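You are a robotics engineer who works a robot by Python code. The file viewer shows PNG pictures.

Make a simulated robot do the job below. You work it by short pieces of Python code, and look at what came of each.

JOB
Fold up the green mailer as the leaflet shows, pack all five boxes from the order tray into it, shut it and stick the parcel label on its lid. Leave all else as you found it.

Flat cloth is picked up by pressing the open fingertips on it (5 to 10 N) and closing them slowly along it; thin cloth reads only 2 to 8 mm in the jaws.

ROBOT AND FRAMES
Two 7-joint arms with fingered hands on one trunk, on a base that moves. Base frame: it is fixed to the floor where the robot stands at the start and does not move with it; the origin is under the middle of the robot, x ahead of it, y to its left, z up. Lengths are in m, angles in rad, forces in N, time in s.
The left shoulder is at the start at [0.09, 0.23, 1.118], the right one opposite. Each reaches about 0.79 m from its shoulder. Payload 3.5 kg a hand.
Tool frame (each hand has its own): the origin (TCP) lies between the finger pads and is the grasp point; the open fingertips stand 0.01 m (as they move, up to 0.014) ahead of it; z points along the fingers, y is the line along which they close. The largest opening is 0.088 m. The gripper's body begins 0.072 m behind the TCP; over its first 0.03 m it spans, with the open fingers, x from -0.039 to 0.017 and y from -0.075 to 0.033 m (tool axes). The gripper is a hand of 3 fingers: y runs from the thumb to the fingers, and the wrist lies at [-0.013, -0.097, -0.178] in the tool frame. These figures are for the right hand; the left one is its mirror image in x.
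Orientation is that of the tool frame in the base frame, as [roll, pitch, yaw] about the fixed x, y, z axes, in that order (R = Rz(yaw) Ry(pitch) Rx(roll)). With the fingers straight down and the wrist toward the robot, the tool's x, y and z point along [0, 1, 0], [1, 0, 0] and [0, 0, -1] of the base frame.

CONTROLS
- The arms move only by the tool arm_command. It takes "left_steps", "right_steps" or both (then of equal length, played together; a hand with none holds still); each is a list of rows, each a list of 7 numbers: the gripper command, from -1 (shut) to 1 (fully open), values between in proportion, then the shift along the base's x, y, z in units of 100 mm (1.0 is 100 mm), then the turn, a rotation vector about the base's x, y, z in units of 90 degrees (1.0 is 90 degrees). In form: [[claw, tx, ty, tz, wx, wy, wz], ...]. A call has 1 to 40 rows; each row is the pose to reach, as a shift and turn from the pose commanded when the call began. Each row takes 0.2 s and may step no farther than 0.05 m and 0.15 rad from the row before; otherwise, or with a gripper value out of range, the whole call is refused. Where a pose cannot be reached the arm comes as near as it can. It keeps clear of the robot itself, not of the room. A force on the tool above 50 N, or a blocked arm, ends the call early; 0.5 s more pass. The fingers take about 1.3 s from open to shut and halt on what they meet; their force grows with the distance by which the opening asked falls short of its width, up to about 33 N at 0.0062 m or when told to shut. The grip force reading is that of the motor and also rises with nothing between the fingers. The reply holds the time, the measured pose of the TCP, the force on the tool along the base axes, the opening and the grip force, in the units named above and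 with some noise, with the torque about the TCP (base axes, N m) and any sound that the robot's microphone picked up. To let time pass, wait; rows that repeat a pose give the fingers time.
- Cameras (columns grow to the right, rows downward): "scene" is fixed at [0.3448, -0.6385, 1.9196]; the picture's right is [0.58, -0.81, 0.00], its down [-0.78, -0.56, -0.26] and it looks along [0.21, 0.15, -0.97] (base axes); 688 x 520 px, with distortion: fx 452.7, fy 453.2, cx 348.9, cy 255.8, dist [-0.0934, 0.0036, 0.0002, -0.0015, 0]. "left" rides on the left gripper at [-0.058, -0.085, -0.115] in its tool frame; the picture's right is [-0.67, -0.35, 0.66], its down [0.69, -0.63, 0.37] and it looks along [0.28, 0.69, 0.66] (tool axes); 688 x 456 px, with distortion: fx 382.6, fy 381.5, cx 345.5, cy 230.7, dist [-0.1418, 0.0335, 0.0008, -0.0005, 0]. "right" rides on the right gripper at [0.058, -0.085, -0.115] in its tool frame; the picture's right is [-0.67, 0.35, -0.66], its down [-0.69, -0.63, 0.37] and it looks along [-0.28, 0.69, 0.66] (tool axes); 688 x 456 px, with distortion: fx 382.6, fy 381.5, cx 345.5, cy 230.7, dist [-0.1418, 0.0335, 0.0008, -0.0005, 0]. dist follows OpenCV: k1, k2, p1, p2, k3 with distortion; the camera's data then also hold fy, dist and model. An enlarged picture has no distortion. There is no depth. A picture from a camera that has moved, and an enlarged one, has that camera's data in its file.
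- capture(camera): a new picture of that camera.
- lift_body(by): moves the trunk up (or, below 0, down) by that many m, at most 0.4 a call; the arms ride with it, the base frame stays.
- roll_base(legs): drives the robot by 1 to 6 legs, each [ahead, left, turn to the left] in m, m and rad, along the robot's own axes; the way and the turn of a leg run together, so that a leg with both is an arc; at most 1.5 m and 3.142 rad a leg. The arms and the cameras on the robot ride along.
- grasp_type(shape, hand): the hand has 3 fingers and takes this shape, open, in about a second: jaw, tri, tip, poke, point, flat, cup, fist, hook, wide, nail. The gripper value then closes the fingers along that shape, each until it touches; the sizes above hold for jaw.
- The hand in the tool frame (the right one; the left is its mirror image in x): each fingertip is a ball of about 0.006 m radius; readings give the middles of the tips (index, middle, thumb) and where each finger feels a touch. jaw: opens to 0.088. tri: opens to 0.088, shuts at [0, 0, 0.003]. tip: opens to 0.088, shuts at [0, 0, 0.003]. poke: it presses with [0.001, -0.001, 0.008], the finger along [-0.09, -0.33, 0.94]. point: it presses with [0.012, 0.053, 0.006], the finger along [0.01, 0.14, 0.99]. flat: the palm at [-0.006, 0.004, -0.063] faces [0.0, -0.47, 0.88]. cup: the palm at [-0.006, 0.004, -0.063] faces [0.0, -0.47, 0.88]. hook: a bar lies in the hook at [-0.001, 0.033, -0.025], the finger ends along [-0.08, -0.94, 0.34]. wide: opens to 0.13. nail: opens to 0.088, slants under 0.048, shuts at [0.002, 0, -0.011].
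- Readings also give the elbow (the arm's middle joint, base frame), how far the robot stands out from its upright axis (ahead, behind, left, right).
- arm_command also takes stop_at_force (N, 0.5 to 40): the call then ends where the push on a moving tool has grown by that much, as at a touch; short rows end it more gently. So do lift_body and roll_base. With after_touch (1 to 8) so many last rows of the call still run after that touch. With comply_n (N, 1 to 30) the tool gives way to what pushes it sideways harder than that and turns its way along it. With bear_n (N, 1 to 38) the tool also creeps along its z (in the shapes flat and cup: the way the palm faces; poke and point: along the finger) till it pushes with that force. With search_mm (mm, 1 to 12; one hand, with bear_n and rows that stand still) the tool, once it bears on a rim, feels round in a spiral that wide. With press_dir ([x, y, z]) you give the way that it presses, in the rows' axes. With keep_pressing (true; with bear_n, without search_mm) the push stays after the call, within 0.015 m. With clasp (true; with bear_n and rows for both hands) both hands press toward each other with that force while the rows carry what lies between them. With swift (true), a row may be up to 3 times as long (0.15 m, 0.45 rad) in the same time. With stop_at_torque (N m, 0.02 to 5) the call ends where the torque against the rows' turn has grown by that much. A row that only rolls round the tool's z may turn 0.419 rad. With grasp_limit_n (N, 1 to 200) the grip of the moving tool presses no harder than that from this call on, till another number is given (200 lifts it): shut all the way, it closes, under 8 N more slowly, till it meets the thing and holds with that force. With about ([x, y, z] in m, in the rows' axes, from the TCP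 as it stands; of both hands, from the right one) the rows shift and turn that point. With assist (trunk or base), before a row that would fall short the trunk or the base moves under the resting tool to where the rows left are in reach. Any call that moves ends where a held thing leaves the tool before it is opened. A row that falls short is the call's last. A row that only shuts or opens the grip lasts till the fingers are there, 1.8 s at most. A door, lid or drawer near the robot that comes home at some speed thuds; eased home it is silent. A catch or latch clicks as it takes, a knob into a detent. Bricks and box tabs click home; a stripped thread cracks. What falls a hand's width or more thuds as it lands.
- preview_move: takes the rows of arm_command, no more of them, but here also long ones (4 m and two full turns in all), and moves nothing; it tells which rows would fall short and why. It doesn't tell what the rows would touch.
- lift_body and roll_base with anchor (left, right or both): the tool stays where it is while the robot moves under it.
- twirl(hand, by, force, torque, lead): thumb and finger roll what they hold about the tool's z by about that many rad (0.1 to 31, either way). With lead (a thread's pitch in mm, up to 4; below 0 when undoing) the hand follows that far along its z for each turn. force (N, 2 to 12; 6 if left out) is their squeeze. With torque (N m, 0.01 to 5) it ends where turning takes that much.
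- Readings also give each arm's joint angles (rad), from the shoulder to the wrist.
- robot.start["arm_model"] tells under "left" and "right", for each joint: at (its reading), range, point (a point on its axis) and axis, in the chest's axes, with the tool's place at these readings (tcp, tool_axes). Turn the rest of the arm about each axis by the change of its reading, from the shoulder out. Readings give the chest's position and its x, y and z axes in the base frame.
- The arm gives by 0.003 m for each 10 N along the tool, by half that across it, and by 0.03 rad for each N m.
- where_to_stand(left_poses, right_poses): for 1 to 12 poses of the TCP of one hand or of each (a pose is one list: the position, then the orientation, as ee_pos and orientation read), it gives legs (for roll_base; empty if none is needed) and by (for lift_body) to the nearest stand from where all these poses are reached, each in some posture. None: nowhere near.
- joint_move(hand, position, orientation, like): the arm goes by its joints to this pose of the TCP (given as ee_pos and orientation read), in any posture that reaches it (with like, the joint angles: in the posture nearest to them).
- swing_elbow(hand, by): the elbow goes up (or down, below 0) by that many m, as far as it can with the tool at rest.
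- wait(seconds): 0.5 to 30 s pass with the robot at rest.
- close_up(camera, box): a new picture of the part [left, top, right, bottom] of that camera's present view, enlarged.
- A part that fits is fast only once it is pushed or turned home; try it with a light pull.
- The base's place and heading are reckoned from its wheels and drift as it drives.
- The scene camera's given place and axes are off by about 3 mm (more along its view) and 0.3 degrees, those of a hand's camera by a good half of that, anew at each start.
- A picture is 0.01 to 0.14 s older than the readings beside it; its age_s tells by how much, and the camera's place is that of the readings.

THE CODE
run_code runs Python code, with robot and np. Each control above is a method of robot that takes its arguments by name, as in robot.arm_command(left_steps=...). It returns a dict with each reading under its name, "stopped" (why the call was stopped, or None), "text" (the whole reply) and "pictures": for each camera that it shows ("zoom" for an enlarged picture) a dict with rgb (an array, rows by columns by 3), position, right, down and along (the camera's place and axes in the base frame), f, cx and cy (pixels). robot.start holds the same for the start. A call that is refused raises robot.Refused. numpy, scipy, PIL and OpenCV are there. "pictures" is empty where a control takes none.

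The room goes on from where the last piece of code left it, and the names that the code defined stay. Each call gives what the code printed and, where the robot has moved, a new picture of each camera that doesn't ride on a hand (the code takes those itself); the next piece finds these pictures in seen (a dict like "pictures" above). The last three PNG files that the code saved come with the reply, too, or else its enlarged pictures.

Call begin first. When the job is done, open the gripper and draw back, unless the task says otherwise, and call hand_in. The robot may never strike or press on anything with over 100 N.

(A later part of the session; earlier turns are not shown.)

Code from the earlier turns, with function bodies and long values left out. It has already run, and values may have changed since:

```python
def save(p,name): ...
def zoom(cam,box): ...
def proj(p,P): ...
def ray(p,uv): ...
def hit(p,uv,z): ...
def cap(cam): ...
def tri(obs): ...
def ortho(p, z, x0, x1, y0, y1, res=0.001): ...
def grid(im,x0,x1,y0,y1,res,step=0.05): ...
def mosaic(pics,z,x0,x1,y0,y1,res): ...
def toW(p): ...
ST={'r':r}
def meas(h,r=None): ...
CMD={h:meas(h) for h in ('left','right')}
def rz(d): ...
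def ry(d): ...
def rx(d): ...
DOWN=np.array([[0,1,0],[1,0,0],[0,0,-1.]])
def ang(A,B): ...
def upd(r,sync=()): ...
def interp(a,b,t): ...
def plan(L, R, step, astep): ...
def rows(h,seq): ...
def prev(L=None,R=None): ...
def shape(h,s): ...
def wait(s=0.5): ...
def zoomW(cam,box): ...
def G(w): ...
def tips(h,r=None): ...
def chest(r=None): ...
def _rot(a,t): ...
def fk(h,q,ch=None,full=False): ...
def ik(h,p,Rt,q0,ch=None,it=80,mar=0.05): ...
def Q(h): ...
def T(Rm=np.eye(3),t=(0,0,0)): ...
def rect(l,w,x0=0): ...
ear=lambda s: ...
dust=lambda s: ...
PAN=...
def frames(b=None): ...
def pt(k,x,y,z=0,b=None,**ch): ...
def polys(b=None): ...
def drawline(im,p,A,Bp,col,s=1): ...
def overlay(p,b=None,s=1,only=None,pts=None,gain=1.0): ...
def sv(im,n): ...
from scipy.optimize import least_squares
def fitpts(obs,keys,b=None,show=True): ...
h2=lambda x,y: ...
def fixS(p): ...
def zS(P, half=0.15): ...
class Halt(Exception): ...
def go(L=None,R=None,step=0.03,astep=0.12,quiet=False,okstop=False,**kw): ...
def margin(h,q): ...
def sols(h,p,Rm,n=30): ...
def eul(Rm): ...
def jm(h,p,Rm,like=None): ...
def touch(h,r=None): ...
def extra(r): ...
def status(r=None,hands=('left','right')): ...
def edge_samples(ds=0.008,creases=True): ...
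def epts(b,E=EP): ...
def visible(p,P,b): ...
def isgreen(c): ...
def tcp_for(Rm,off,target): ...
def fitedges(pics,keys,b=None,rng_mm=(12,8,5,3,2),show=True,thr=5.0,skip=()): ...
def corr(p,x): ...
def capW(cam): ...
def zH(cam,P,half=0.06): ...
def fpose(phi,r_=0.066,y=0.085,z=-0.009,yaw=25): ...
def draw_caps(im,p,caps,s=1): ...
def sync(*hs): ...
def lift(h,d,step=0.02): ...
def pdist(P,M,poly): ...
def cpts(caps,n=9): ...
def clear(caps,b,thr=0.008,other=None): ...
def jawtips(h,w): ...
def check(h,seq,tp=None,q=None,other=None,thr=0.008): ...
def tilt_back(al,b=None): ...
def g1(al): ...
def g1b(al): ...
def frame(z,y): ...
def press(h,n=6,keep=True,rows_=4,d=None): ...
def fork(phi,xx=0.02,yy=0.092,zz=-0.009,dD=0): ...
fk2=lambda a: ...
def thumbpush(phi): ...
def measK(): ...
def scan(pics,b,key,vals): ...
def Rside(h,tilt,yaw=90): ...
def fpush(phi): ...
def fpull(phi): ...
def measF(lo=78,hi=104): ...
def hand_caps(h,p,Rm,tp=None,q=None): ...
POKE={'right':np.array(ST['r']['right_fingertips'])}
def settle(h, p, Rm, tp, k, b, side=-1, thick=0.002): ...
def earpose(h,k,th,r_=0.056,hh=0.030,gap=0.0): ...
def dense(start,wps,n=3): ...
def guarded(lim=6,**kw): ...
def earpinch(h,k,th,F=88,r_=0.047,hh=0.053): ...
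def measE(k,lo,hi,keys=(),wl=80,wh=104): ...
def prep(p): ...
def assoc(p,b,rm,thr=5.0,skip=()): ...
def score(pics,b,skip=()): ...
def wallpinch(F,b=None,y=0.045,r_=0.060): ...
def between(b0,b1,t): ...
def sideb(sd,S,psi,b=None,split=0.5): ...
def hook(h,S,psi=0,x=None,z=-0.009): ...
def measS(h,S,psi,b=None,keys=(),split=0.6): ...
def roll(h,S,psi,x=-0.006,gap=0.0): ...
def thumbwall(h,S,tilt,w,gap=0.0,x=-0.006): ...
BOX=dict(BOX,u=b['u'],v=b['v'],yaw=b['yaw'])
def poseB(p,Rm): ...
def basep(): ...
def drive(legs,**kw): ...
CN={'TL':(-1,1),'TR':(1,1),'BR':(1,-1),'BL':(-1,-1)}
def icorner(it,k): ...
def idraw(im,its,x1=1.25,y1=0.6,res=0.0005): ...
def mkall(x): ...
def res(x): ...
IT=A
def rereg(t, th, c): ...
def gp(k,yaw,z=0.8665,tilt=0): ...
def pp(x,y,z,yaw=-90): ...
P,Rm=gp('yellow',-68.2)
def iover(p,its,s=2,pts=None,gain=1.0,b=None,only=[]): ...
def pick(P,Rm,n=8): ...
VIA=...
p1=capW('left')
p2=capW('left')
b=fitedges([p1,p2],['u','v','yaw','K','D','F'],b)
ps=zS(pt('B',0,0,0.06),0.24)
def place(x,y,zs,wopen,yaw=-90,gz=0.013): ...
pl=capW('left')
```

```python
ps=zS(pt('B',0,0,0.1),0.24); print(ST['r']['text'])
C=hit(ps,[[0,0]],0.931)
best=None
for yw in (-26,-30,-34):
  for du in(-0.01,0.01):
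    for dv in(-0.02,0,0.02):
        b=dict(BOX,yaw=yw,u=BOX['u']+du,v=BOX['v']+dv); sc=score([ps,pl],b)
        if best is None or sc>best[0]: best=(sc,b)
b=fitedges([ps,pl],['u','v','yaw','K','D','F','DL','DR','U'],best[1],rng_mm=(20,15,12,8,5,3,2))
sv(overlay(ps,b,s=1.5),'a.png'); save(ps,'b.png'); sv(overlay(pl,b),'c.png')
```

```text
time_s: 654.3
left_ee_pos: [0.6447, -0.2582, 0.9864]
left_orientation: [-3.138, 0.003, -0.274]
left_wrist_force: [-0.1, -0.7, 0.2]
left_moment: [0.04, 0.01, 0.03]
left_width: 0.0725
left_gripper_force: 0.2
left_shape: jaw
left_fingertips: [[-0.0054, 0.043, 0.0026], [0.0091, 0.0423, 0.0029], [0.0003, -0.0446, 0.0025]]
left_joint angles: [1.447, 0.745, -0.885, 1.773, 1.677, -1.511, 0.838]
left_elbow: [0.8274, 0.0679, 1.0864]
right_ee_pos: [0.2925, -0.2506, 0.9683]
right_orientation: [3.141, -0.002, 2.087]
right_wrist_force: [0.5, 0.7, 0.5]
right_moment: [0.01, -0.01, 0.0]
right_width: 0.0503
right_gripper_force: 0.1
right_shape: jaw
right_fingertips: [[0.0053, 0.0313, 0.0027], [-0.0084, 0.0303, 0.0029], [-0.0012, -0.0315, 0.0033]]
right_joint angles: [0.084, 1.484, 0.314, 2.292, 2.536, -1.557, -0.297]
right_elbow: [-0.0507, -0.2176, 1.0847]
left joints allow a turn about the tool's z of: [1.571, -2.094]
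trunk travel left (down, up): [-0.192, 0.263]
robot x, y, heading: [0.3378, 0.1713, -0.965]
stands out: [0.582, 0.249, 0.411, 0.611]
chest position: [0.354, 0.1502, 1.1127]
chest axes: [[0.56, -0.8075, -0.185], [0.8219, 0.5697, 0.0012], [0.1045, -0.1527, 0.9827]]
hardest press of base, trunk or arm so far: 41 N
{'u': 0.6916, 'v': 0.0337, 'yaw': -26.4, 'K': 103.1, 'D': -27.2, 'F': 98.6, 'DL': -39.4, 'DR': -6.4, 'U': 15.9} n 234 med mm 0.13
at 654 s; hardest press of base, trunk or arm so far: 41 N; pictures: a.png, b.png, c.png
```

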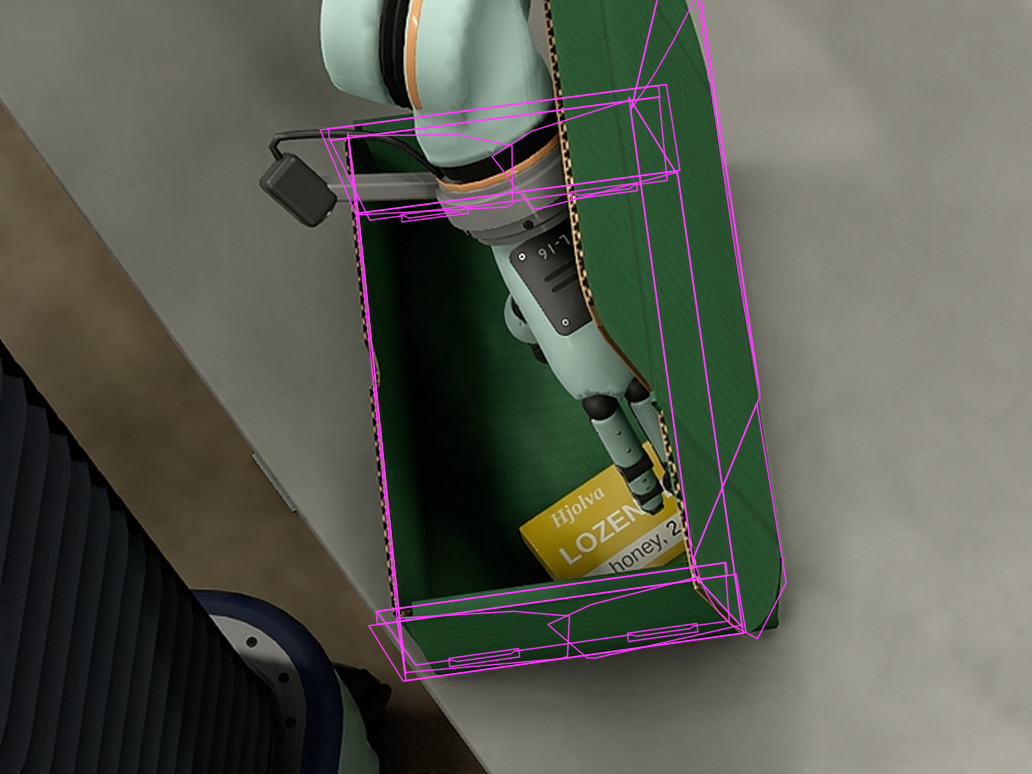

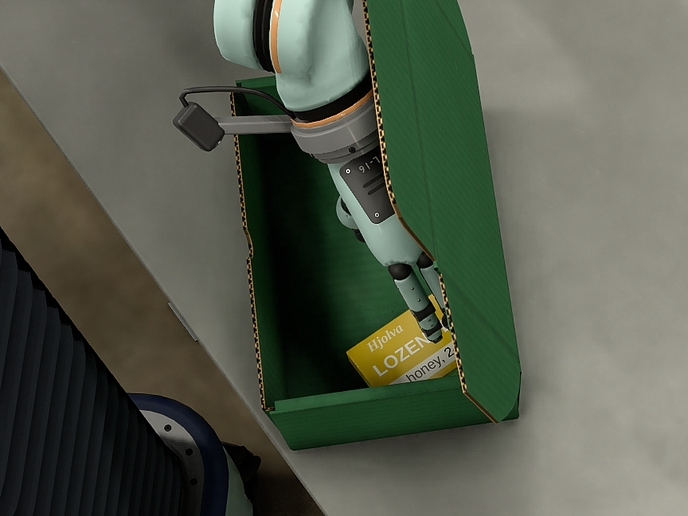

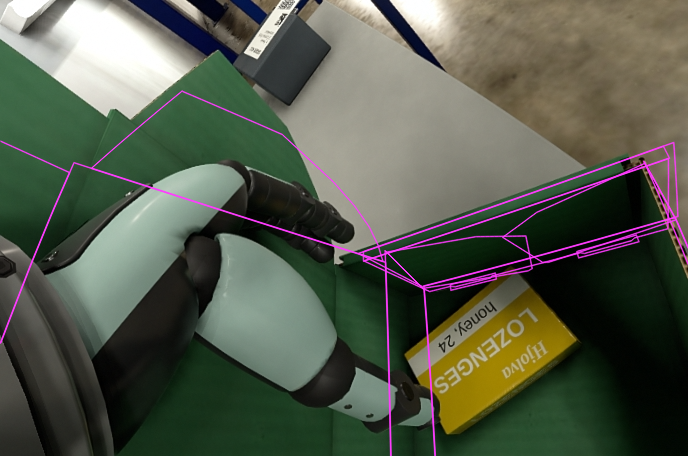

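```python
def fitpts(obs,keys,b):
    sc={k:(0.001 if k in('u','v','z') else 0.5) for k in keys}
    mk=lambda x:dict(b,**{k:b[k]+x[i]*sc[k] for i,k in enumerate(keys)})
    s=least_squares(lambda x:np.concatenate([proj(p,pt(*a,b=mk(x)))[0]-uv for p,a,uv in obs]+[x*0.01]),np.zeros(len(keys))); bb=mk(s.x)
    print({k:round(float(bb[k]),4) for k in keys},np.round(s.fun[:2*len(obs)],1)); return bb
print(PAN['F'],PAN['K'])
b=fitpts([(ps,('B',-0.085,-0.1315,-0.002),(292,449)),(ps,('B',0.085,-0.1315,-0.002),(519,417)),(ps,('B',-0.0836,-0.127,0.078),(264,411)),(ps,('B',-0.0836,0.127,0.078),(232,93))],['u','v','yaw'],dict(BOX,yaw=-30))
b=scan([ps,pl],b,'D',np.arange(-20,30,1.0)); print(b['D'])
b=fitedges([ps,pl],['u','v','yaw','D','DL','DR','U'],b,rng_mm=(6,5,3,2))
sv(overlay(ps,b,s=1.5),'a.png'); sv(overlay(pl,b),'c.png')
print(clear(hand_caps('left',*meas('left'),None,Q('left')),b,0.03))
```

```text
('B', (-0.0836, 0), 180, [(0, -0.1267), (0.0774, -0.1267), (0.0774, -0.011), (0.0696, -0.0078), (0.0664, 0), (0.0696, 0.0078), (0.0774, 0.011), (0.0774, 0.1267), (0, 0.1267)]) ('B', (0.0836, 0), 0, [(0, -0.1267), (0.0779, -0.1267), (0.0779, 0.1267), (0, 0.1267)])
{'u': 0.704, 'v': 0.0288, 'yaw': -25.4272} [-2.2  5.1 -1.7  1.4  5.2 -1.1 -1.6 -5.6]
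16.0
{'u': 0.7056, 'v': 0.0266, 'yaw': -26.3, 'D': 16.0, 'DL': -8.3, 'DR': 1.9, 'U': 1.9} n 243 med mm 0.53
{'wrist-D': 26, 'flange-D': 16, 'palm-D': 6, 'tbase-D': 30, 'f0p-D': 19, 'f0d-D': 20, 'f1p-D': 3, 'f1d-D': 4, 'wrist-U': -5, 'flange-U': 0, 'palm-U': 11, 'tbase-U': 29, 'fore-U': -2, 'palm-DR': 27, 'f0p-DR': 19, 'f0d-DR': 20, 'f1p-DR': 7, 'f1d-DR': 8}
at 654 s; hardest press of base, trunk or arm so far: 41 N; pictures: a.png, c.png
```

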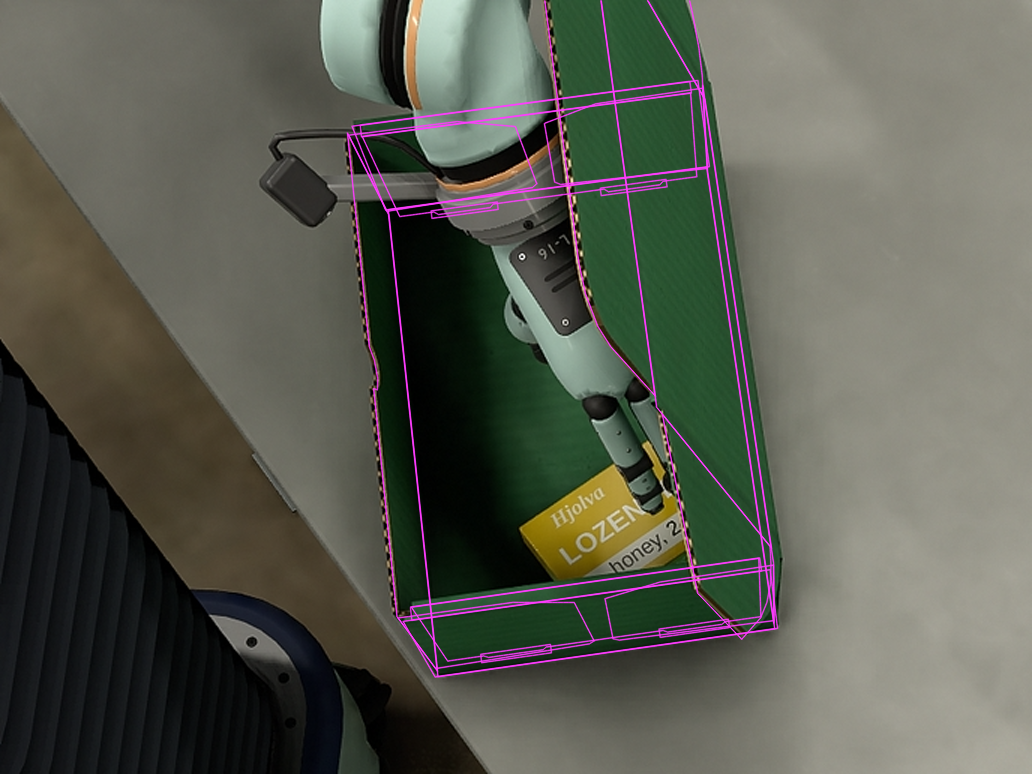

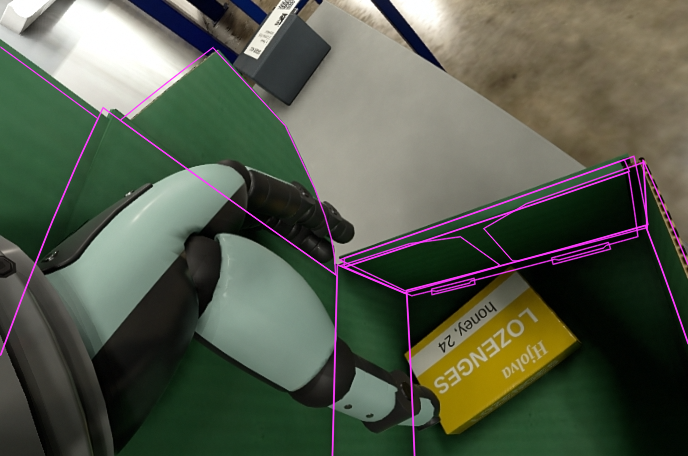

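```python
BOX.update(b)
def safe(h,wps,tp=None,b=None,thr=0.004,ign=(),n=3,other=None):
    q=Q(h); ok=True
    for i,p in enumerate(dense(CMD[h],[w[:2] for w in wps],n)):
        q,e=ik(h,p[0],p[1],q); c={k:v for k,v in clear(hand_caps(h,p[0],p[1],tp,q),b or BOX,thr,other).items() if not any(s in k for s in ign)}
        if c or e>0.003: print('  unsafe',i,p[0].round(3),q.round(1),round(e,3),c); ok=False
    return ok
P=CMD['left'][0]; ex=rz(BOX['yaw'])[:,0]
guarded(4,L=(P-ex*0.07,None))
w=[(pt('B',-0.06,0.0,0.135),rz(BOX['yaw']-45)@DOWN)]
if safe('left',w): go(L=w)
wait(0.5); pl=capW('left'); ps=zS(pt('B',0,0,0.1),0.24)
b=fitedges([ps,pl],['u','v','yaw','K','F','D','DL','DR','U'],BOX,rng_mm=(10,6,5,3,2))
sv(overlay(ps,b,s=1.5,gain=1.5),'a.png'); sv(overlay(pl,b,s=2,gain=1.5),'b.png')
```

```text
>> hardest press of base, trunk or arm so far: 41 N
L p=[ 0.631  -0.0179  0.9865] d=[ 0.9 -0.   1.5] z=[-0.  0. -1.] y=[ 0.03 -1.   -0.  ] F=[ 1.   0.5 -1.2] w=0.0725 gf=0.1 q=[ 1.5  0.8 -0.9  2.   1.6 -1.6  1.1] 
  >> hardest press of base, trunk or arm so far: 41 N
L p=[0.6526 0.0527 0.9885] d=[ 0.8 -0.5  0.5] z=[ 0.   -0.01 -1.  ] y=[ 0.32 -0.95  0.01] F=[-1.1 -1.   0.8] w=0.0725 gf=0.1 q=[ 1.4  1.  -0.9  2.3  1.6 -1.7  1.5] 
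  >> hardest press of base, trunk or arm so far: 41 N
{'u': 0.7047, 'v': 0.0274, 'yaw': -26.3, 'K': 83.6, 'F': 87.1, 'D': 23.6, 'DL': -0.1, 'DR': 1.9, 'U': 1.1} n 362 med mm 0.4
at 659 s; hardest press of base, trunk or arm so far: 41 N; pictures: scene, a.png, b.png
```

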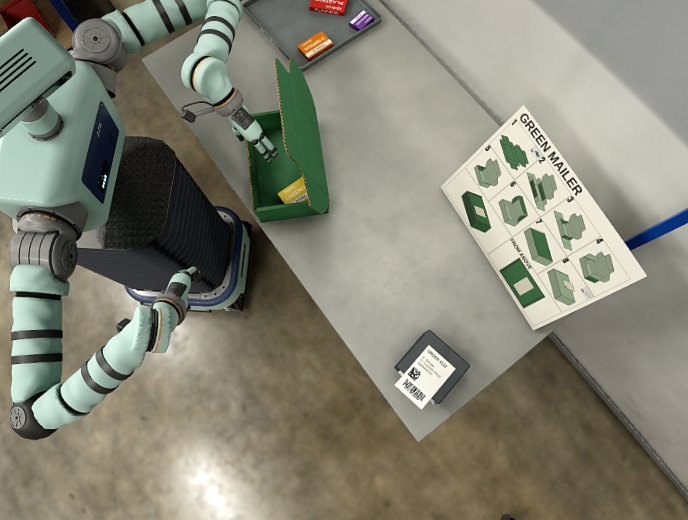

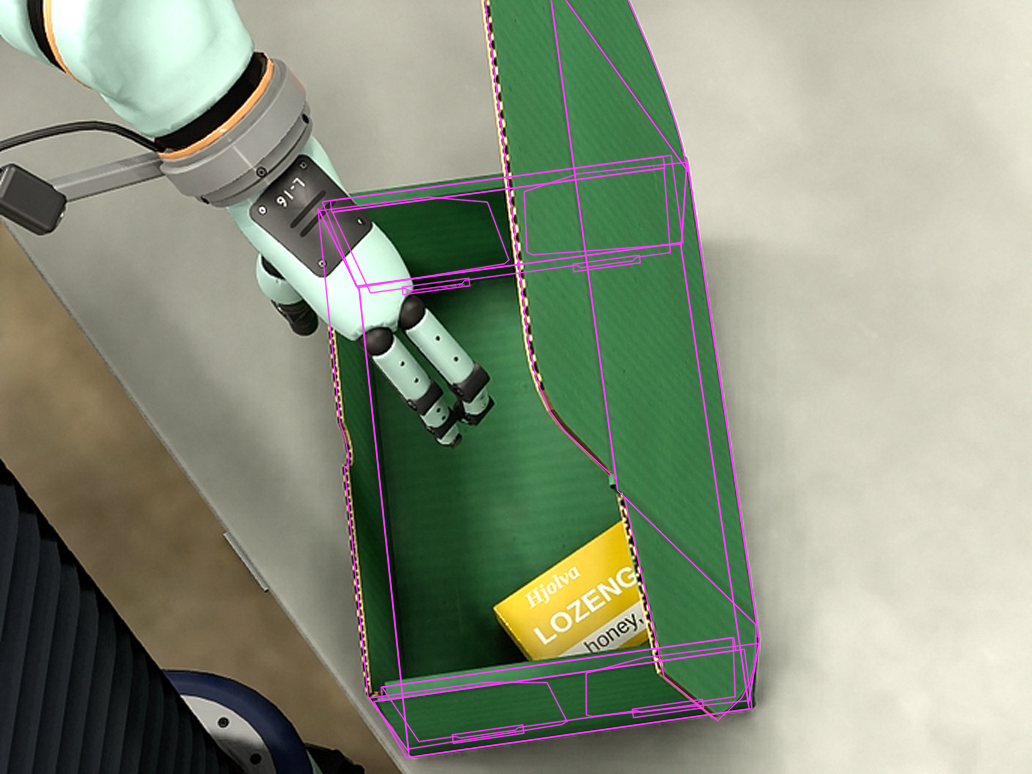

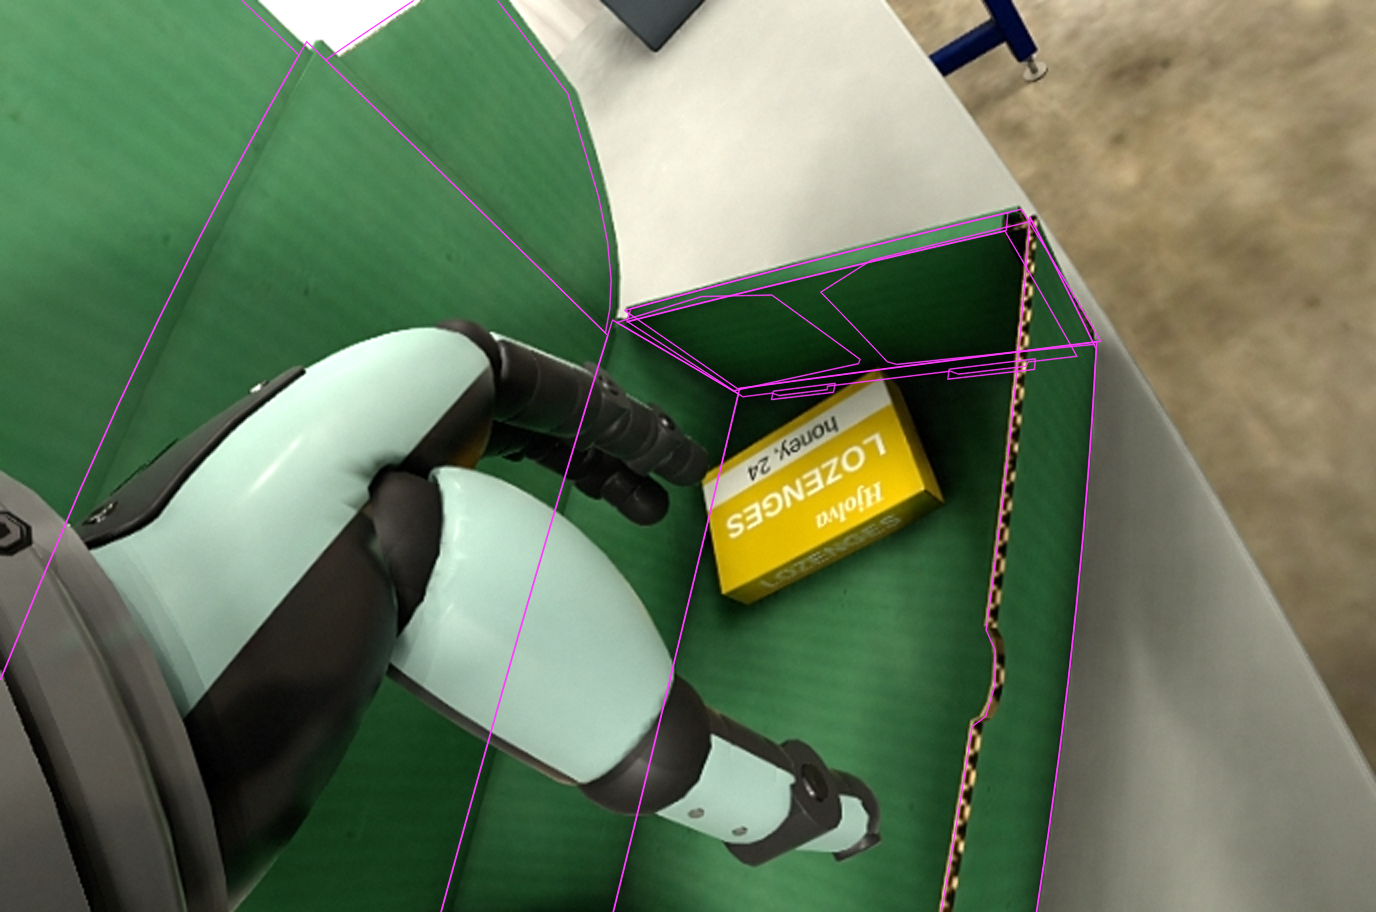

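```python
BOX.update(b)
def toB(P): return (np.linalg.inv(frames(BOX)['B'])@np.r_[P,1])[:3]
def refit(k,obs,z=None,s=1):
    it=IT[k]
    if z is not None: it['z']=z
    mk=lambda x:dict(it,u=x[0],v=x[1],yaw=x[2]*100)
    H=np.array([hit(p,[(np.array(uv)+0.5)/s-0.5],it['z']+it['h'])[0] for p,d in obs for n,uv in d.items()]).mean(0)
    best=min((least_squares(lambda x:np.concatenate([proj(p,icorner(mk(x),n))[0]-((np.array(uv)+0.5)/s-0.5) for p,d in obs for n,uv in d.items()]),[H[0],H[1],y0]) for y0 in(0,0.9,1.8,2.7)),key=lambda r:r.cost)
    it.update(mk(best.x)); print(k,np.round([it['u'],it['v'],it['yaw']],4),np.round(best.fun,1),'box',[toB(icorner(it,n))[:2].round(3).tolist() for n in CN])
refit('yellow',[(pl,dict(BL=(879,371),TL=(936,486),TR=(722,592),BR=(701,481)))],z=0.853,s=2)
it=IT['yellow']; n_=rz(it['yaw'])@np.array([0,-1,0]); e_=rz(it['yaw'])[:,0]
tip=np.array([it['u'],it['v'],0.8625])+n_*(it['w']/2+0.011)+e_*0.0; print(toB(tip))
for yw in(-62,-75,-90):
  for tl in (25,35,45):
    Rm=rz(BOX['yaw']+yw)@ry(-tl)@DOWN; P=tcp_for(Rm,POKE['left'][0],tip)
    check('left',[((yw,tl),(P,Rm),BOX),('   up',(P+[0,0,0.025],Rm),BOX)],tp=POKE['left'],thr=0.012)
```

```text
yellow [ 0.6912 -0.0465  2.9306] [ 0.5 -2.5 -3.2  1.   2.2  2.5  1.2 -1.2] box [[-0.035, -0.069], [0.047, -0.023], [0.076, -0.075], [-0.006, -0.121]]
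[ 0.0406 -0.108   0.0095]
(-62, 25) [ 0.695 -0.086  0.865] q [ 1.   0.7 -0.9  1.8  0.9 -0.8  0.6]  {'f0d-B': 3, 'cam-F': -11, 'brk-F': 6, 'fore-FL': 5, 'f0p-KR': 1, 'f0d-KR': 2, 'f1p-KR': 0, 'f1d-KR': 1, 'fore-SL': 1, 'f0p-SR': 4, 'f0d-SR': 5, 'f1p-SR': 3, 'f1d-SR': 4, 'fore-TL': 1, 'f0p-TR': 9, 'fore-IL': 2, 'f0p-IR': -4, 'f0d-IR': -3, 'f1p-IR': -5, 'f1d-IR': -4, 'f0d-table': 5}
   up [ 0.695 -0.086  0.89 ] q [ 1.1  0.7 -0.9  1.8  0.9 -0.8  0.7]  {'cam-F': 10, 'f0p-KR': 1, 'f0d-KR': 2, 'f1p-KR': 1, 'f1d-KR': 2, 'f0p-SR': 4, 'f0d-SR': 5, 'f1p-SR': 3, 'f1d-SR': 4, 'f0p-TR': -1, 'f0d-TR': 1, 'f1p-TR': -4, 'f1d-TR': -3, 'f0p-IR': -4, 'f0d-IR': -3, 'f1p-IR': -5, 'f1d-IR': -4}
(-62, 35) [ 0.695 -0.086  0.865] q [ 0.9  0.7 -0.9  1.8  0.6 -0.5  0.7]  {'f0d-B': 3, 'tp-B': 10, 'cam-F': -20, 'brk-F': -11, 'fore-F': -10, 'fore-FL': -22, 'f0p-KR': 7, 'f0d-KR': 8, 'f1p-KR': 7, 'f1d-KR': 8, 'fore-SL': -25, 'f0p-SR': 10, 'f0d-SR': 11, 'f1p-SR': 10, 'f1d-SR': 11, 'fore-TL': -26, 'fore-IL': -24, 'f0p-IR': 2, 'f0d-IR': 3, 'f1p-IR': 2, 'f1d-IR': 3, 'f0d-table': 5}
   up [ 0.695 -0.086  0.89 ] q [ 1.   0.7 -0.9  1.8  0.7 -0.6  0.7]  {'cam-F': -13, 'brk-F': 1, 'fore-F': 7, 'fore-FL': 0, 'f0p-KR': 7, 'f0d-KR': 8, 'f1p-KR': 8, 'f1d-KR': 9, 'fore-SL': -3, 'f0p-SR': 10, 'f0d-SR': 11, 'f1p-SR': 11, 'f1d-SR': 12, 'fore-TL': -4, 'f0p-TR': 4, 'f0d-TR': 5, 'f1p-TR': 3, 'f1d-TR': 4, 'fore-IL': -3, 'f0p-IR': 2, 'f0d-IR': 3, 'f1p-IR': 3, 'f1d-IR': 4}
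(-62, 45) [ 0.695 -0.085  0.865] q [ 0.8  0.7 -0.9  1.8  0.3 -0.3  0.7]  {'cam-B': 9, 'f0d-B': 3, 'tp-B': 6, 'td-B': 8, 'wrist-F': 7, 'cam-F': -24, 'brk-F': -9, 'fore-F': -24, 'fore-FL': -47, 'f0d-KR': 12, 'fore-SL': -44, 'wrist-TL': 9, 'fore-TL': -38, 'wrist-IL': 7, 'fore-IL': -43, 'f0p-IR': 8, 'f0d-IR': 7, 'f1p-IR': 10, 'f1d-IR': 11, 'cam-table': 11, 'f0d-table': 5, 'tp-table': 8, 'td-table': 10}
   up [ 0.695 -0.085  0.89 ] q [ 0.9  0.7 -0.9  1.8  0.4 -0.4  0.8]  {'wrist-F': 10, 'cam-F': -23, 'brk-F': -11, 'fore-F': -18, 'fore-FL': -31, 'f0d-KR': 12, 'fore-SL': -34, 'wrist-TL': 10, 'fore-TL': -35, 'f0p-TR': 9, 'f0d-TR': 10, 'f1p-TR': 11, 'f1d-TR': 12, 'wrist-IL': 10, 'fore-IL': -33, 'f0p-IR': 8, 'f0d-IR': 7, 'f1p-IR': 10, 'f1d-IR': 11}
(-75, 25) [ 0.696 -0.087  0.865] q [ 1.1  0.7 -1.   1.6  1.4 -0.6  0. ]  {'f0d-B': 3, 'cam-F': 11, 'fore-FL': 11, 'f0p-KR': 1, 'f0d-KR': 2, 'f1p-KR': -4, 'f1d-KR': -3, 'fore-SL': 7, 'f0p-SR': 4, 'f0d-SR': 5, 'f1p-SR': -1, 'f1d-SR': 0, 'fore-TL': 6, 'f0p-TR': 11, 'f1p-TR': 10, 'fore-IL': 7, 'f0p-IR': -4, 'f0d-IR': -3, 'f1p-IR': -9, 'f1d-IR': -8, 'f0d-table': 5}
   up [ 0.696 -0.087  0.89 ] q [ 1.1  0.7 -1.   1.7  1.4 -0.7  0.1]  {'f0p-KR': 1, 'f0d-KR': 2, 'f1p-KR': -3, 'f1d-KR': -2, 'f0p-SR': 4, 'f0d-SR': 5, 'f1p-SR': -1, 'f1d-SR': 0, 'f0p-TR': -1, 'f0d-TR': 1, 'f1p-TR': -8, 'f1d-TR': -7, 'f0p-IR': -4, 'f0d-IR': -3, 'f1p-IR': -8, 'f1d-IR': -7, 'wrist-D': 8, 'fore-D': 6}
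(-75, 35) [ 0.696 -0.086  0.865] q [ 1.2  0.8 -1.2  1.7  1.4 -0.2 -0.1]  {'f0d-B': 3, 'tp-B': 10, 'cam-F': 6, 'fore-FL': -3, 'fore-KL': 2, 'f0p-KR': 7, 'f0d-KR': 8, 'f1p-KR': 4, 'f1d-KR': 5, 'fore-SL': -11, 'f0p-SR': 10, 'f0d-SR': 11, 'f1p-SR': 7, 'f1d-SR': 8, 'fore-TL': -14, 'fore-IL': -13, 'f0p-IR': 2, 'f0d-IR': 3, 'f1p-IR': -1, 'f1d-IR': 0, 'f0d-table': 5}
   up [ 0.696 -0.086  0.89 ] q [ 1.2  0.8 -1.2  1.7  1.4 -0.2 -0. ]  {'cam-F': 8, 'f0p-KR': 7, 'f0d-KR': 8, 'f1p-KR': 5, 'f1d-KR': 6, 'fore-SL': 10, 'f0p-SR': 10, 'f0d-SR': 11, 'f1p-SR': 7, 'f1d-SR': 8, 'fore-TL': 8, 'f0p-TR': 5, 'f0d-TR': 6, 'f1p-TR': 0, 'f1d-TR': 1, 'fore-IL': 9, 'f0p-IR': 2, 'f0d-IR': 3, 'f1p-IR': 0, 'f1d-IR': 1}
(-75, 45) [ 0.696 -0.086  0.865] q [ 1.2  0.8 -1.3  1.6  0.9  0.2  0.2]  {'cam-B': 9, 'f0d-B': 3, 'tp-B': 6, 'td-B': 8, 'cam-F': 3, 'wrist-FL': 1, 'fore-FL': -32, 'wrist-KL': 0, 'fore-KL': -22, 'f0d-KR': 12, 'f1p-KR': 12, 'wrist-SL': 2, 'fore-SL': -41, 'wrist-TL': -4, 'fore-TL': -43, 'wrist-IL': -6, 'fore-IL': -42, 'f0p-IR': 9, 'f0d-IR': 7, 'f1p-IR': 7, 'f1d-IR': 8, 'cam-table': 11, 'f0d-table': 5, 'tp-table': 8, 'td-table': 10}
   up [ 0.696 -0.086  0.89 ] q [ 1.2  0.8 -1.3  1.7  1.   0.1  0.2]  {'cam-F': 5, 'wrist-FL': 10, 'fore-FL': -11, 'wrist-KL': 7, 'fore-KL': -7, 'f0d-KR': 12, 'wrist-SL': 5, 'fore-SL': -20, 'wrist-TL': -2, 'fore-TL': -23, 'f0p-TR': 11, 'f0d-TR': 12, 'f1p-TR': 8, 'f1d-TR': 9, 'wrist-IL': -3, 'fore-IL': -22, 'f0p-IR': 9, 'f0d-IR': 7, 'f1p-IR': 8, 'f1d-IR': 9}
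(-90, 25) [ 0.696 -0.087  0.865] q [ 1.1  0.6 -0.8  1.4  1.9 -0.9 -0.5]  {'f0d-B': 3, 'wrist-K': 12, 'flange-K': 11, 'fore-KL': 10, 'f0p-KR': 2, 'f0d-KR': 3, 'f1p-KR': -7, 'f1d-KR': -6, 'fore-SL': 3, 'f0p-SR': 5, 'f0d-SR': 6, 'f1p-SR': -4, 'f1d-SR': -3, 'fore-TL': 2, 'f1p-TR': 7, 'fore-IL': 3, 'f0p-IR': -3, 'f0d-IR': -2, 'f1p-IR': -9, 'f1d-IR': -7, 'wrist-D': -23, 'flange-D': -8, 'fore-D': -28, 'fore-DL': 4, 'f0d-table': 5}
   up [ 0.696 -0.087  0.89 ] q [ 1.1  0.6 -0.8  1.5  2.  -0.9 -0.5]  {'f0p-KR': 2, 'f0d-KR': 3, 'f1p-KR': -7, 'f1d-KR': -6, 'f0p-SR': 5, 'f0d-SR': 6, 'f1p-SR': -4, 'f1d-SR': -3, 'f0p-TR': 0, 'f0d-TR': 2, 'f1p-TR': -9, 'f1d-TR': -8, 'f0p-IR': -3, 'f0d-IR': -2, 'f1p-IR': -5, 'f1d-IR': -7, 'wrist-D': -31, 'flange-D': -16, 'palm-D': 7, 'fore-D': -35, 'fore-DL': -3}
(-90, 35) [ 0.696 -0.087  0.865] q [ 1.   0.6 -0.8  1.4  2.1 -0.8 -0.8]  {'f0d-B': 3, 'tp-B': 10, 'wrist-K': -2, 'flange-K': 2, 'fore-K': -3, 'fore-FL': -6, 'fore-KL': -18, 'f0p-KR': 8, 'f0d-KR': 9, 'f1p-KR': 1, 'f1d-KR': 2, 'fore-SL': -24, 'f0p-SR': 11, 'f1p-SR': 4, 'f1d-SR': 5, 'wrist-TL': 11, 'fore-TL': -25, 'wrist-IL': 10, 'fore-IL': -24, 'f0p-IR': 3, 'f0d-IR': 4, 'f1p-IR': -4, 'f1d-IR': -3, 'wrist-D': -14, 'flange-D': -2, 'fore-D': -19, 'wrist-DL': 9, 'fore-DL': 2, 'f0d-table': 5}
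   up [ 0.696 -0.087  0.89 ] q [ 1.   0.6 -0.8  1.5  2.1 -0.8 -0.8]  {'wrist-K': 12, 'fore-KL': 3, 'f0p-KR': 8, 'f0d-KR': 9, 'f1p-KR': 1, 'f1d-KR': 2, 'fore-SL': -2, 'f0p-SR': 11, 'f1p-SR': 4, 'f1d-SR': 5, 'fore-TL': -3, 'f0p-TR': 5, 'f0d-TR': 6, 'f1p-TR': -3, 'f1d-TR': -2, 'fore-IL': -1, 'f0p-IR': 3, 'f0d-IR': 4, 'f1p-IR': -3, 'f1d-IR': -2, 'wrist-D': -22, 'flange-D': -9, 'palm-D': 11, 'fore-D': -27, 'wrist-DL': 6, 'fore-DL': -5}
(-90, 45) [ 0.696 -0.086  0.865] q [ 0.9  0.5 -0.7  1.4  2.3 -0.8 -1.1]  {'cam-B': 9, 'f0d-B': 3, 'tp-B': 6, 'td-B': 8, 'wrist-K': -7, 'flange-K': 0, 'fore-K': -11, 'fore-FL': -28, 'wrist-KL': -4, 'fore-KL': -44, 'f0d-KR': 12, 'f1p-KR': 9, 'f1d-KR': 10, 'wrist-SL': -1, 'fore-SL': -46, 'f1p-SR': 12, 'wrist-TL': -7, 'fore-TL': -38, 'wrist-IL': -9, 'fore-IL': -47, 'f0p-IR': 10, 'f0d-IR': 7, 'f1p-IR': 4, 'f1d-IR': 5, 'wrist-D': -5, 'flange-D': 5, 'fore-D': -9, 'wrist-DL': 6, 'fore-DL': 1, 'cam-table': 11, 'f0d-table': 5, 'tp-table': 8, 'td-table': 10}
   up [ 0.696 -0.086  0.89 ] q [ 0.9  0.6 -0.7  1.4  2.3 -0.8 -1. ]  {'wrist-K': -3, 'flange-K': 3, 'fore-K': -7, 'fore-FL': -13, 'wrist-KL': 0, 'fore-KL': -29, 'f0d-KR': 12, 'f1p-KR': 10, 'f1d-KR': 11, 'wrist-SL': 2, 'fore-SL': -34, 'wrist-TL': -5, 'fore-TL': -34, 'f0p-TR': 12, 'f1p-TR': 5, 'f1d-TR': 6, 'wrist-IL': -5, 'fore-IL': -33, 'f0p-IR': 10, 'f0d-IR': 7, 'f1p-IR': 4, 'f1d-IR': 5, 'wrist-D': -12, 'flange-D': -2, 'fore-D': -17, 'wrist-DL': 1, 'fore-DL': -4}
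at 659 s; hardest press of base, trunk or arm so far: 41 N; pictures: none, as the robot has not moved
```

```python
_old=extra
def extra(r):
    known=('time_s','left_','right_','trunk travel','robot x','stands out','chest ','left joints allow','right joints allow','hardest press of base, trunk or arm so far: 41')
    for l in r['text'].split('\n'):
        if l.strip() and not l.startswith(known): print('  >>',l[:260])
def sgo(h,wps,tp=None,ign=(),thr=0.004,b=None,other=None,lim=None,**kw):
    if not safe(h,wps,tp,b,thr,ign,other=other): raise Halt('unsafe')
    a={('L' if h=='left' else 'R'):list(wps)}
    return guarded(lim,**a,**kw) if lim else go(**a,**kw)
shape('left','poke')
tip=pt('B',0.004,-0.078,0.0165+0.006)
Rm=rz(BOX['yaw']-68)@ry(-12)@DOWN; P=tcp_for(Rm,POKE['left'][0],tip)
d=rz(BOX['yaw'])@np.array([0.0,0.032,0])
w=[(P+rz(BOX['yaw'])@np.array([-0.03,0.02,0.09]),Rm),(P+[0,0,0.03],Rm),(P+[0,0,0.008],Rm)]
print(safe('left',w+[(P,Rm),(P+d,Rm)],tp=POKE['left'],thr=0.008))
```

```text
left poke [[-0.0019, 0.0054, 0.0043], [0.008, -0.0017, -0.0371], [-0.0088, 0.0016, -0.033]] 0.0001
True
at 661 s; hardest press of base, trunk or arm so far: 41 N; pictures: scene
```

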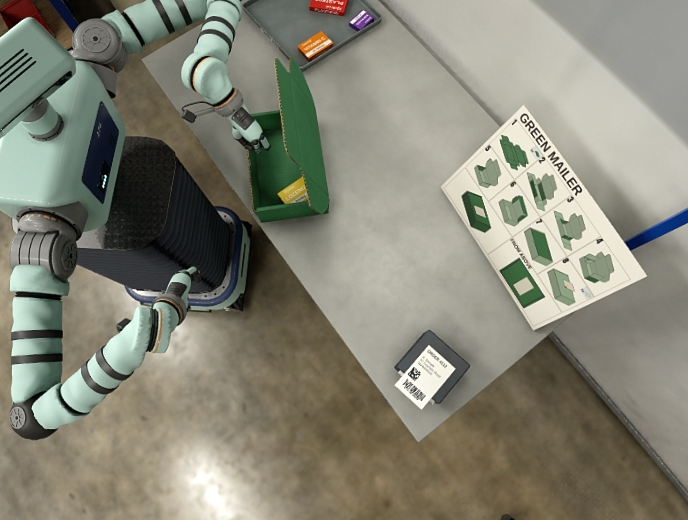

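```python
sgo('left',w[:2],tp=POKE['left']); 
r=go(L=(P-[0,0,0.005],Rm),step=0.005,stop_at_force=1.5); print(meas('left')[0]-P)
P1=CMD['left'][0]
go(L=(P1+d,Rm),step=0.004,bear_n=2,press_dir=[0,0,-1])
lift('left',0.03); wait(0.5)
pl=capW('left'); ps=zS(pt('B',0,0,0.1),0.24)
b=fitedges([ps,pl],['u','v','yaw'],BOX,rng_mm=(15,10,6,5,3,2))
sv(iover(pl,[IT['yellow']],b=b,only=None,gain=1.5),'a.png')
```

```text
L p=[ 0.6762 -0.0436  0.9071] d=[ 0.3  0.4 -1.5] z=[-0.02 -0.21 -0.98] y=[-0.07 -0.98  0.21] F=[0.9 0.3 0.2] w=0.0001 gf=0.0 q=[ 1.1  0.8 -0.9  1.9  1.3 -1.2  0.6] 
  >> stopped in row 7 (left hand): the force on the tool changed by as much as was asked; the commanded pose now lies on the row's line, as far along as the tool got
L p=[ 0.6757 -0.0442  0.8782] d=[0. 0. 0.] z=[-0.02 -0.21 -0.98] y=[-0.07 -0.98  0.21] F=[ 0.  -0.7  0. ] w=0.0001 gf=0.0 q=[ 1.1  0.7 -0.9  1.9  1.3 -1.1  0.6] touch: [[-0.0043, 0.0024, 0.0098], -, -]
[-0.0001 -0.0003 -0.0004]
L p=[ 0.6891 -0.0135  0.8804] d=[0. 0. 0.] z=[-0.01 -0.21 -0.98] y=[-0.07 -0.98  0.21] F=[-1.2 -0.5  3.6] w=0.0001 gf=0.2 q=[ 1.   0.8 -0.8  2.   1.3 -1.1  0.5] touch: [[-0.0042, 0.0049, 0.0095], -, -]
{'u': 0.7053, 'v': 0.0275, 'yaw': -26.2} n 291 med mm 0.55
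at 669 s; hardest press of base, trunk or arm so far: 41 N; pictures: scene, a.png
```

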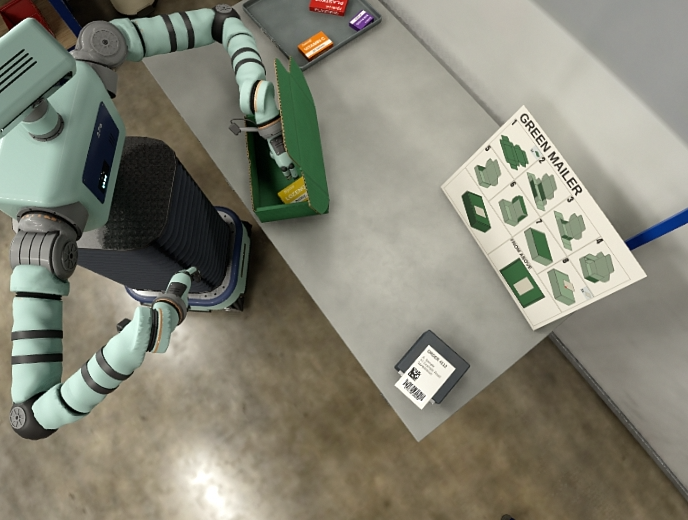

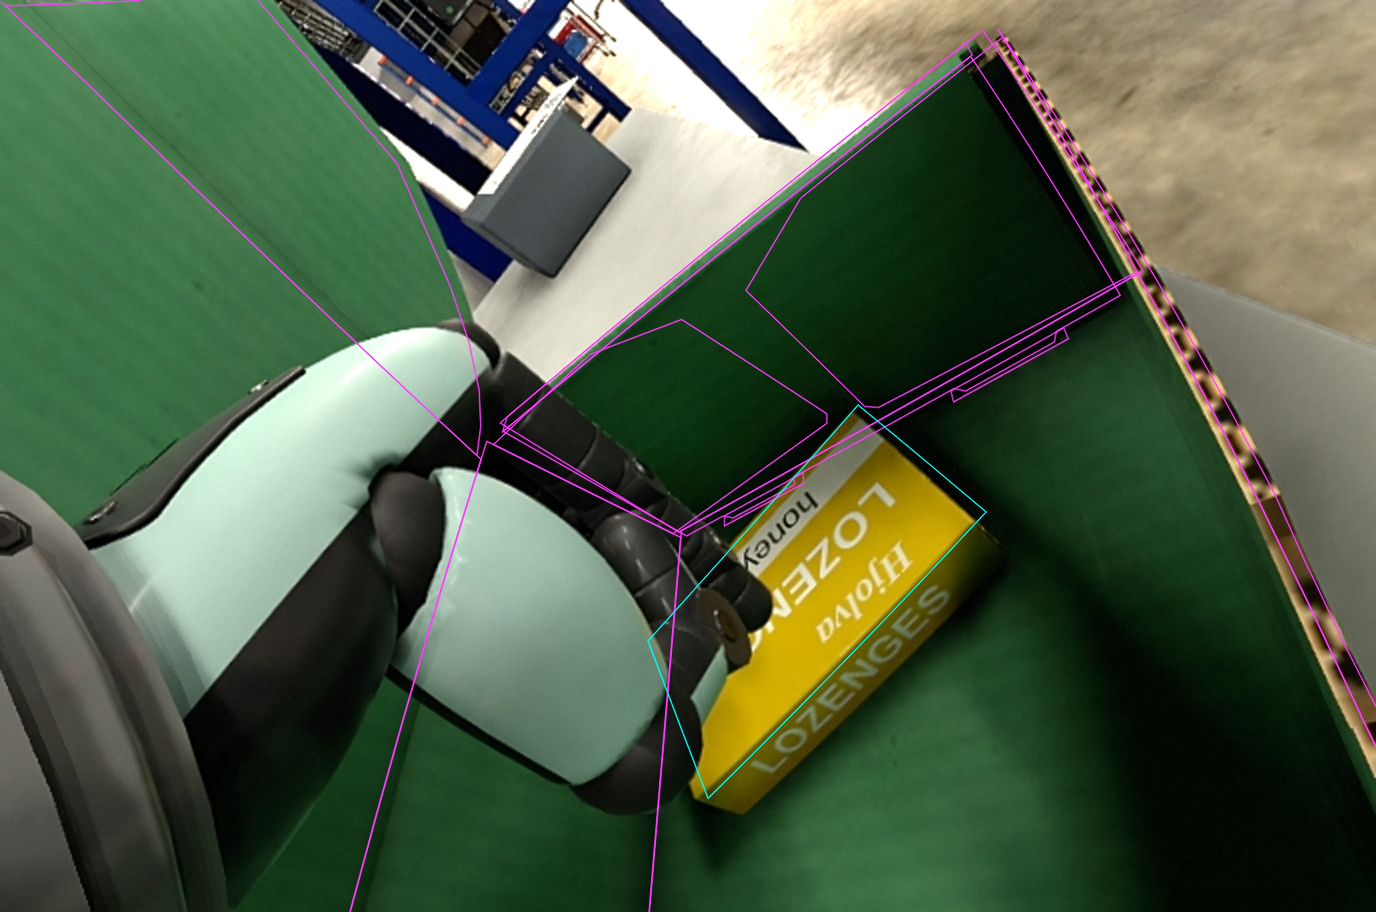

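```python
sgo('left',[(pt('B',-0.035,-0.02,0.115),rz(BOX['yaw']-65)@DOWN)],tp=POKE['left'])
r=shape('left','point'); wait(0.6); POINT={'left':np.array(ST['r']['left_fingertips'])}; POINT['right']=POINT['left']*[-1,1,1]; print(POINT)
for ee in (0.0,-0.01):
 tip=np.array([it['u'],it['v'],0.8625])+n_*(it['w']/2+0.0105)+e_*ee
 for yw in(-62,-75):
  for tl in (0,6):
    Rm=rz(BOX['yaw']+yw)@ry(-tl)@DOWN; P=tcp_for(Rm,POINT['left'][0],tip)
    check('left',[((ee,yw,tl),(P,Rm),BOX),('   up',(P+[0,0,0.025],Rm),BOX)],tp=POINT['left'],thr=0.008)
```

```text
L p=[0.665  0.0247 0.9688] d=[ 0.5 -0.3  0.8] z=[-0.   -0.01 -1.  ] y=[-0.02 -1.    0.01] F=[-0.   0.1  1.1] w=0.0001 gf=0.1 q=[ 1.3  1.  -0.9  2.1  1.7 -1.4  0.9] 
left point [[-0.0118, 0.0536, -0.0006], [0.0074, -0.0075, -0.0428], [-0.015, 0.0276, -0.0228]] 0.0001
{'left': array([[-0.0124,  0.0536,  0.0006],
       [ 0.0077, -0.0063, -0.0481],
       [-0.0147,  0.0256, -0.0227]]), 'right': array([[ 0.0124,  0.0536,  0.0006],
       [-0.0077, -0.0063, -0.0481],
       [ 0.0147,  0.0256, -0.0227]])}
(0.0, -62, 0) [ 0.704 -0.033  0.863] q [ 1.2  0.7 -1.   1.8  1.4 -1.3  0.7]  {'f0d-B': 3, 'f0d-IR': 7, 'f0d-table': 5}
   up [ 0.704 -0.033  0.888] q [ 1.2  0.7 -1.   1.8  1.5 -1.3  0.7]  {'f0d-IR': 7}
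(0.0, -62, 6) [ 0.704 -0.033  0.857] q [ 1.1  0.7 -0.9  1.8  1.3 -1.2  0.6]  {'f0d-B': 3, 'f0d-IR': 7, 'f0d-table': 5}
   up [ 0.704 -0.033  0.882] q [ 1.2  0.8 -0.9  1.8  1.3 -1.2  0.7]  {'f0d-IR': 7}
(0.0, -75, 0) [ 0.716 -0.037  0.863] q [ 1.2  0.7 -0.9  1.6  1.6 -1.3  0.3]  {'f0d-B': 3, 'f0d-IR': 7, 'wrist-D': -11, 'flange-D': 1, 'fore-D': -16, 'wrist-U': 7, 'fore-U': 2, 'f0d-table': 5}
   up [ 0.716 -0.037  0.888] q [ 1.2  0.7 -0.9  1.7  1.7 -1.3  0.3]  {'f0d-IR': 7, 'wrist-D': -19, 'flange-D': -7, 'fore-D': -23, 'wrist-U': -15, 'fore-U': -19, 'fore-DL': 5}
(0.0, -75, 6) [ 0.716 -0.037  0.857] q [ 1.1  0.7 -0.9  1.7  1.5 -1.1  0.2]  {'f0d-B': 3, 'f0d-IR': 7, 'wrist-D': -2, 'flange-D': 8, 'fore-D': -7, 'f0d-table': 5}
   up [ 0.716 -0.037  0.882] q [ 1.2  0.7 -0.9  1.7  1.6 -1.2  0.2]  {'f0d-IR': 7, 'wrist-D': -9, 'flange-D': 1, 'fore-D': -14, 'wrist-U': 2, 'fore-U': -3, 'fore-DL': 7}
(-0.01, -62, 0) [ 0.694 -0.033  0.863] q [ 1.2  0.7 -1.   1.8  1.4 -1.3  0.7]  {'f0d-B': 3, 'f0d-KR': 7, 'f0p-IR': 7, 'f0d-IR': 2, 'f0d-table': 5}
   up [ 0.694 -0.033  0.888] q [ 1.2  0.7 -1.   1.8  1.4 -1.3  0.7]  {'f0d-KR': 7, 'f0p-IR': 7, 'f0d-IR': 2}
(-0.01, -62, 6) [ 0.694 -0.034  0.857] q [ 1.1  0.7 -0.9  1.8  1.3 -1.2  0.7]  {'f0d-B': 3, 'f0d-KR': 7, 'f0d-IR': 2, 'f0d-table': 5}
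   up [ 0.694 -0.034  0.882] q [ 1.2  0.8 -0.9  1.9  1.3 -1.2  0.7]  {'f0d-KR': 7, 'f0d-IR': 2}
(-0.01, -75, 0) [ 0.706 -0.037  0.863] q [ 1.2  0.7 -0.9  1.7  1.6 -1.3  0.3]  {'f0d-B': 3, 'f0d-KR': 7, 'f0p-IR': 7, 'f0d-IR': 2, 'wrist-D': -3, 'fore-D': -8, 'fore-U': 6, 'f0d-table': 5}
   up [ 0.706 -0.037  0.888] q [ 1.2  0.7 -0.9  1.7  1.6 -1.3  0.4]  {'f0d-KR': 7, 'f0p-IR': 7, 'f0d-IR': 2, 'wrist-D': -10, 'flange-D': 2, 'fore-D': -15, 'wrist-U': -8, 'fore-U': -13}
(-0.01, -75, 6) [ 0.706 -0.037  0.857] q [ 1.1  0.7 -0.9  1.7  1.5 -1.1  0.2]  {'f0d-B': 3, 'f0d-KR': 7, 'f0d-IR': 2, 'wrist-D': 6, 'fore-D': 2, 'f0d-table': 5}
   up [ 0.706 -0.037  0.882] q [ 1.2  0.7 -0.9  1.7  1.6 -1.2  0.3]  {'f0d-KR': 7, 'f0d-IR': 2, 'wrist-D': -1, 'fore-D': -6, 'wrist-U': 7, 'fore-U': 2}
at 672 s; hardest press of base, trunk or arm so far: 41 N; pictures: scene
```

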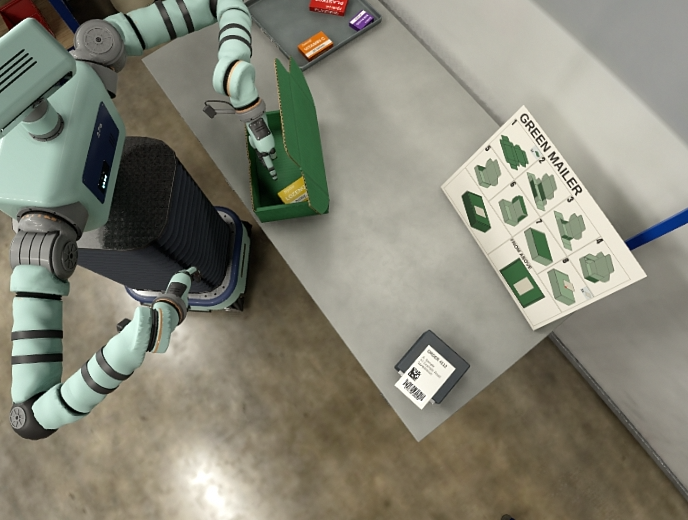

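```python
TPN=POINT['left']
Rm=rz(BOX['yaw']-60)@DOWN
tip=np.array([it['u'],it['v'],0.8635])+n_*(it['w']/2+0.009)+e_*0.002
T_=lambda t:(tcp_for(Rm,TPN[0],t),Rm)
Bv=lambda x,y,z=0:rz(BOX['yaw'])@np.array([x,y,z])
sgo('left',[T_(tip+Bv(-0.04,0.025,0.07)),T_(tip+Bv(-0.003,0.005,0.03))],tp=TPN,quiet=True)
sgo('left',[T_(tip+Bv(0,0,0.018)),T_(tip)],tp=TPN,ign=('-B','table'),lim=2.5,step=0.006)
t1=tip-n_*0.018; t2=t1-e_*0.028+n_*0.003; t3=t2-n_*0.016
sgo('left',[T_(t1),T_(t2),T_(t3),T_(t3+n_*0.004),T_(t3+n_*0.004+[0,0,0.03])],tp=TPN,ign=('-B','table'),lim=3,step=0.006)
sgo('left',[(pt('B',-0.03,0.03,0.11),rz(BOX['yaw']-50)@DOWN)],tp=TPN)
wait(0.5); pl=capW('left'); sv(iover(pl,[IT['yellow']],only=None,gain=1.5),'a.png')
```

```text
L p=[ 0.7071 -0.0306  0.8658] d=[3.  0.4 1.7] z=[ 0. -0. -1.] y=[ 0.06 -1.    0.  ] F=[-0.4 -0.8  1. ] w=0.0805 gf=0.0 q=[ 1.2  0.8 -1.   1.8  1.4 -1.3  0.7] touch: [[-0.0119, 0.047, -0.0051], -, -]
L p=[ 0.6745 -0.004   0.8954] d=[-0.2  1.4  1.3] z=[ 0.01 -0.   -1.  ] y=[ 0.06 -1.    0.  ] F=[0.4 0.1 0.4] w=0.0805 gf=0.1 q=[ 1.2  0.8 -1.   2.   1.4 -1.4  0.9] 
L p=[0.69   0.0675 0.9638] d=[-1.1 -0.1  0.8] z=[-0.   -0.01 -1.  ] y=[ 0.23 -0.97  0.  ] F=[ 0.4 -0.3  0.1] w=0.0805 gf=0.0 q=[ 1.3  1.1 -0.9  2.2  1.6 -1.5  1.2]
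at 681 s; hardest press of base, trunk or arm so far: 41 N; pictures: scene, a.png
```

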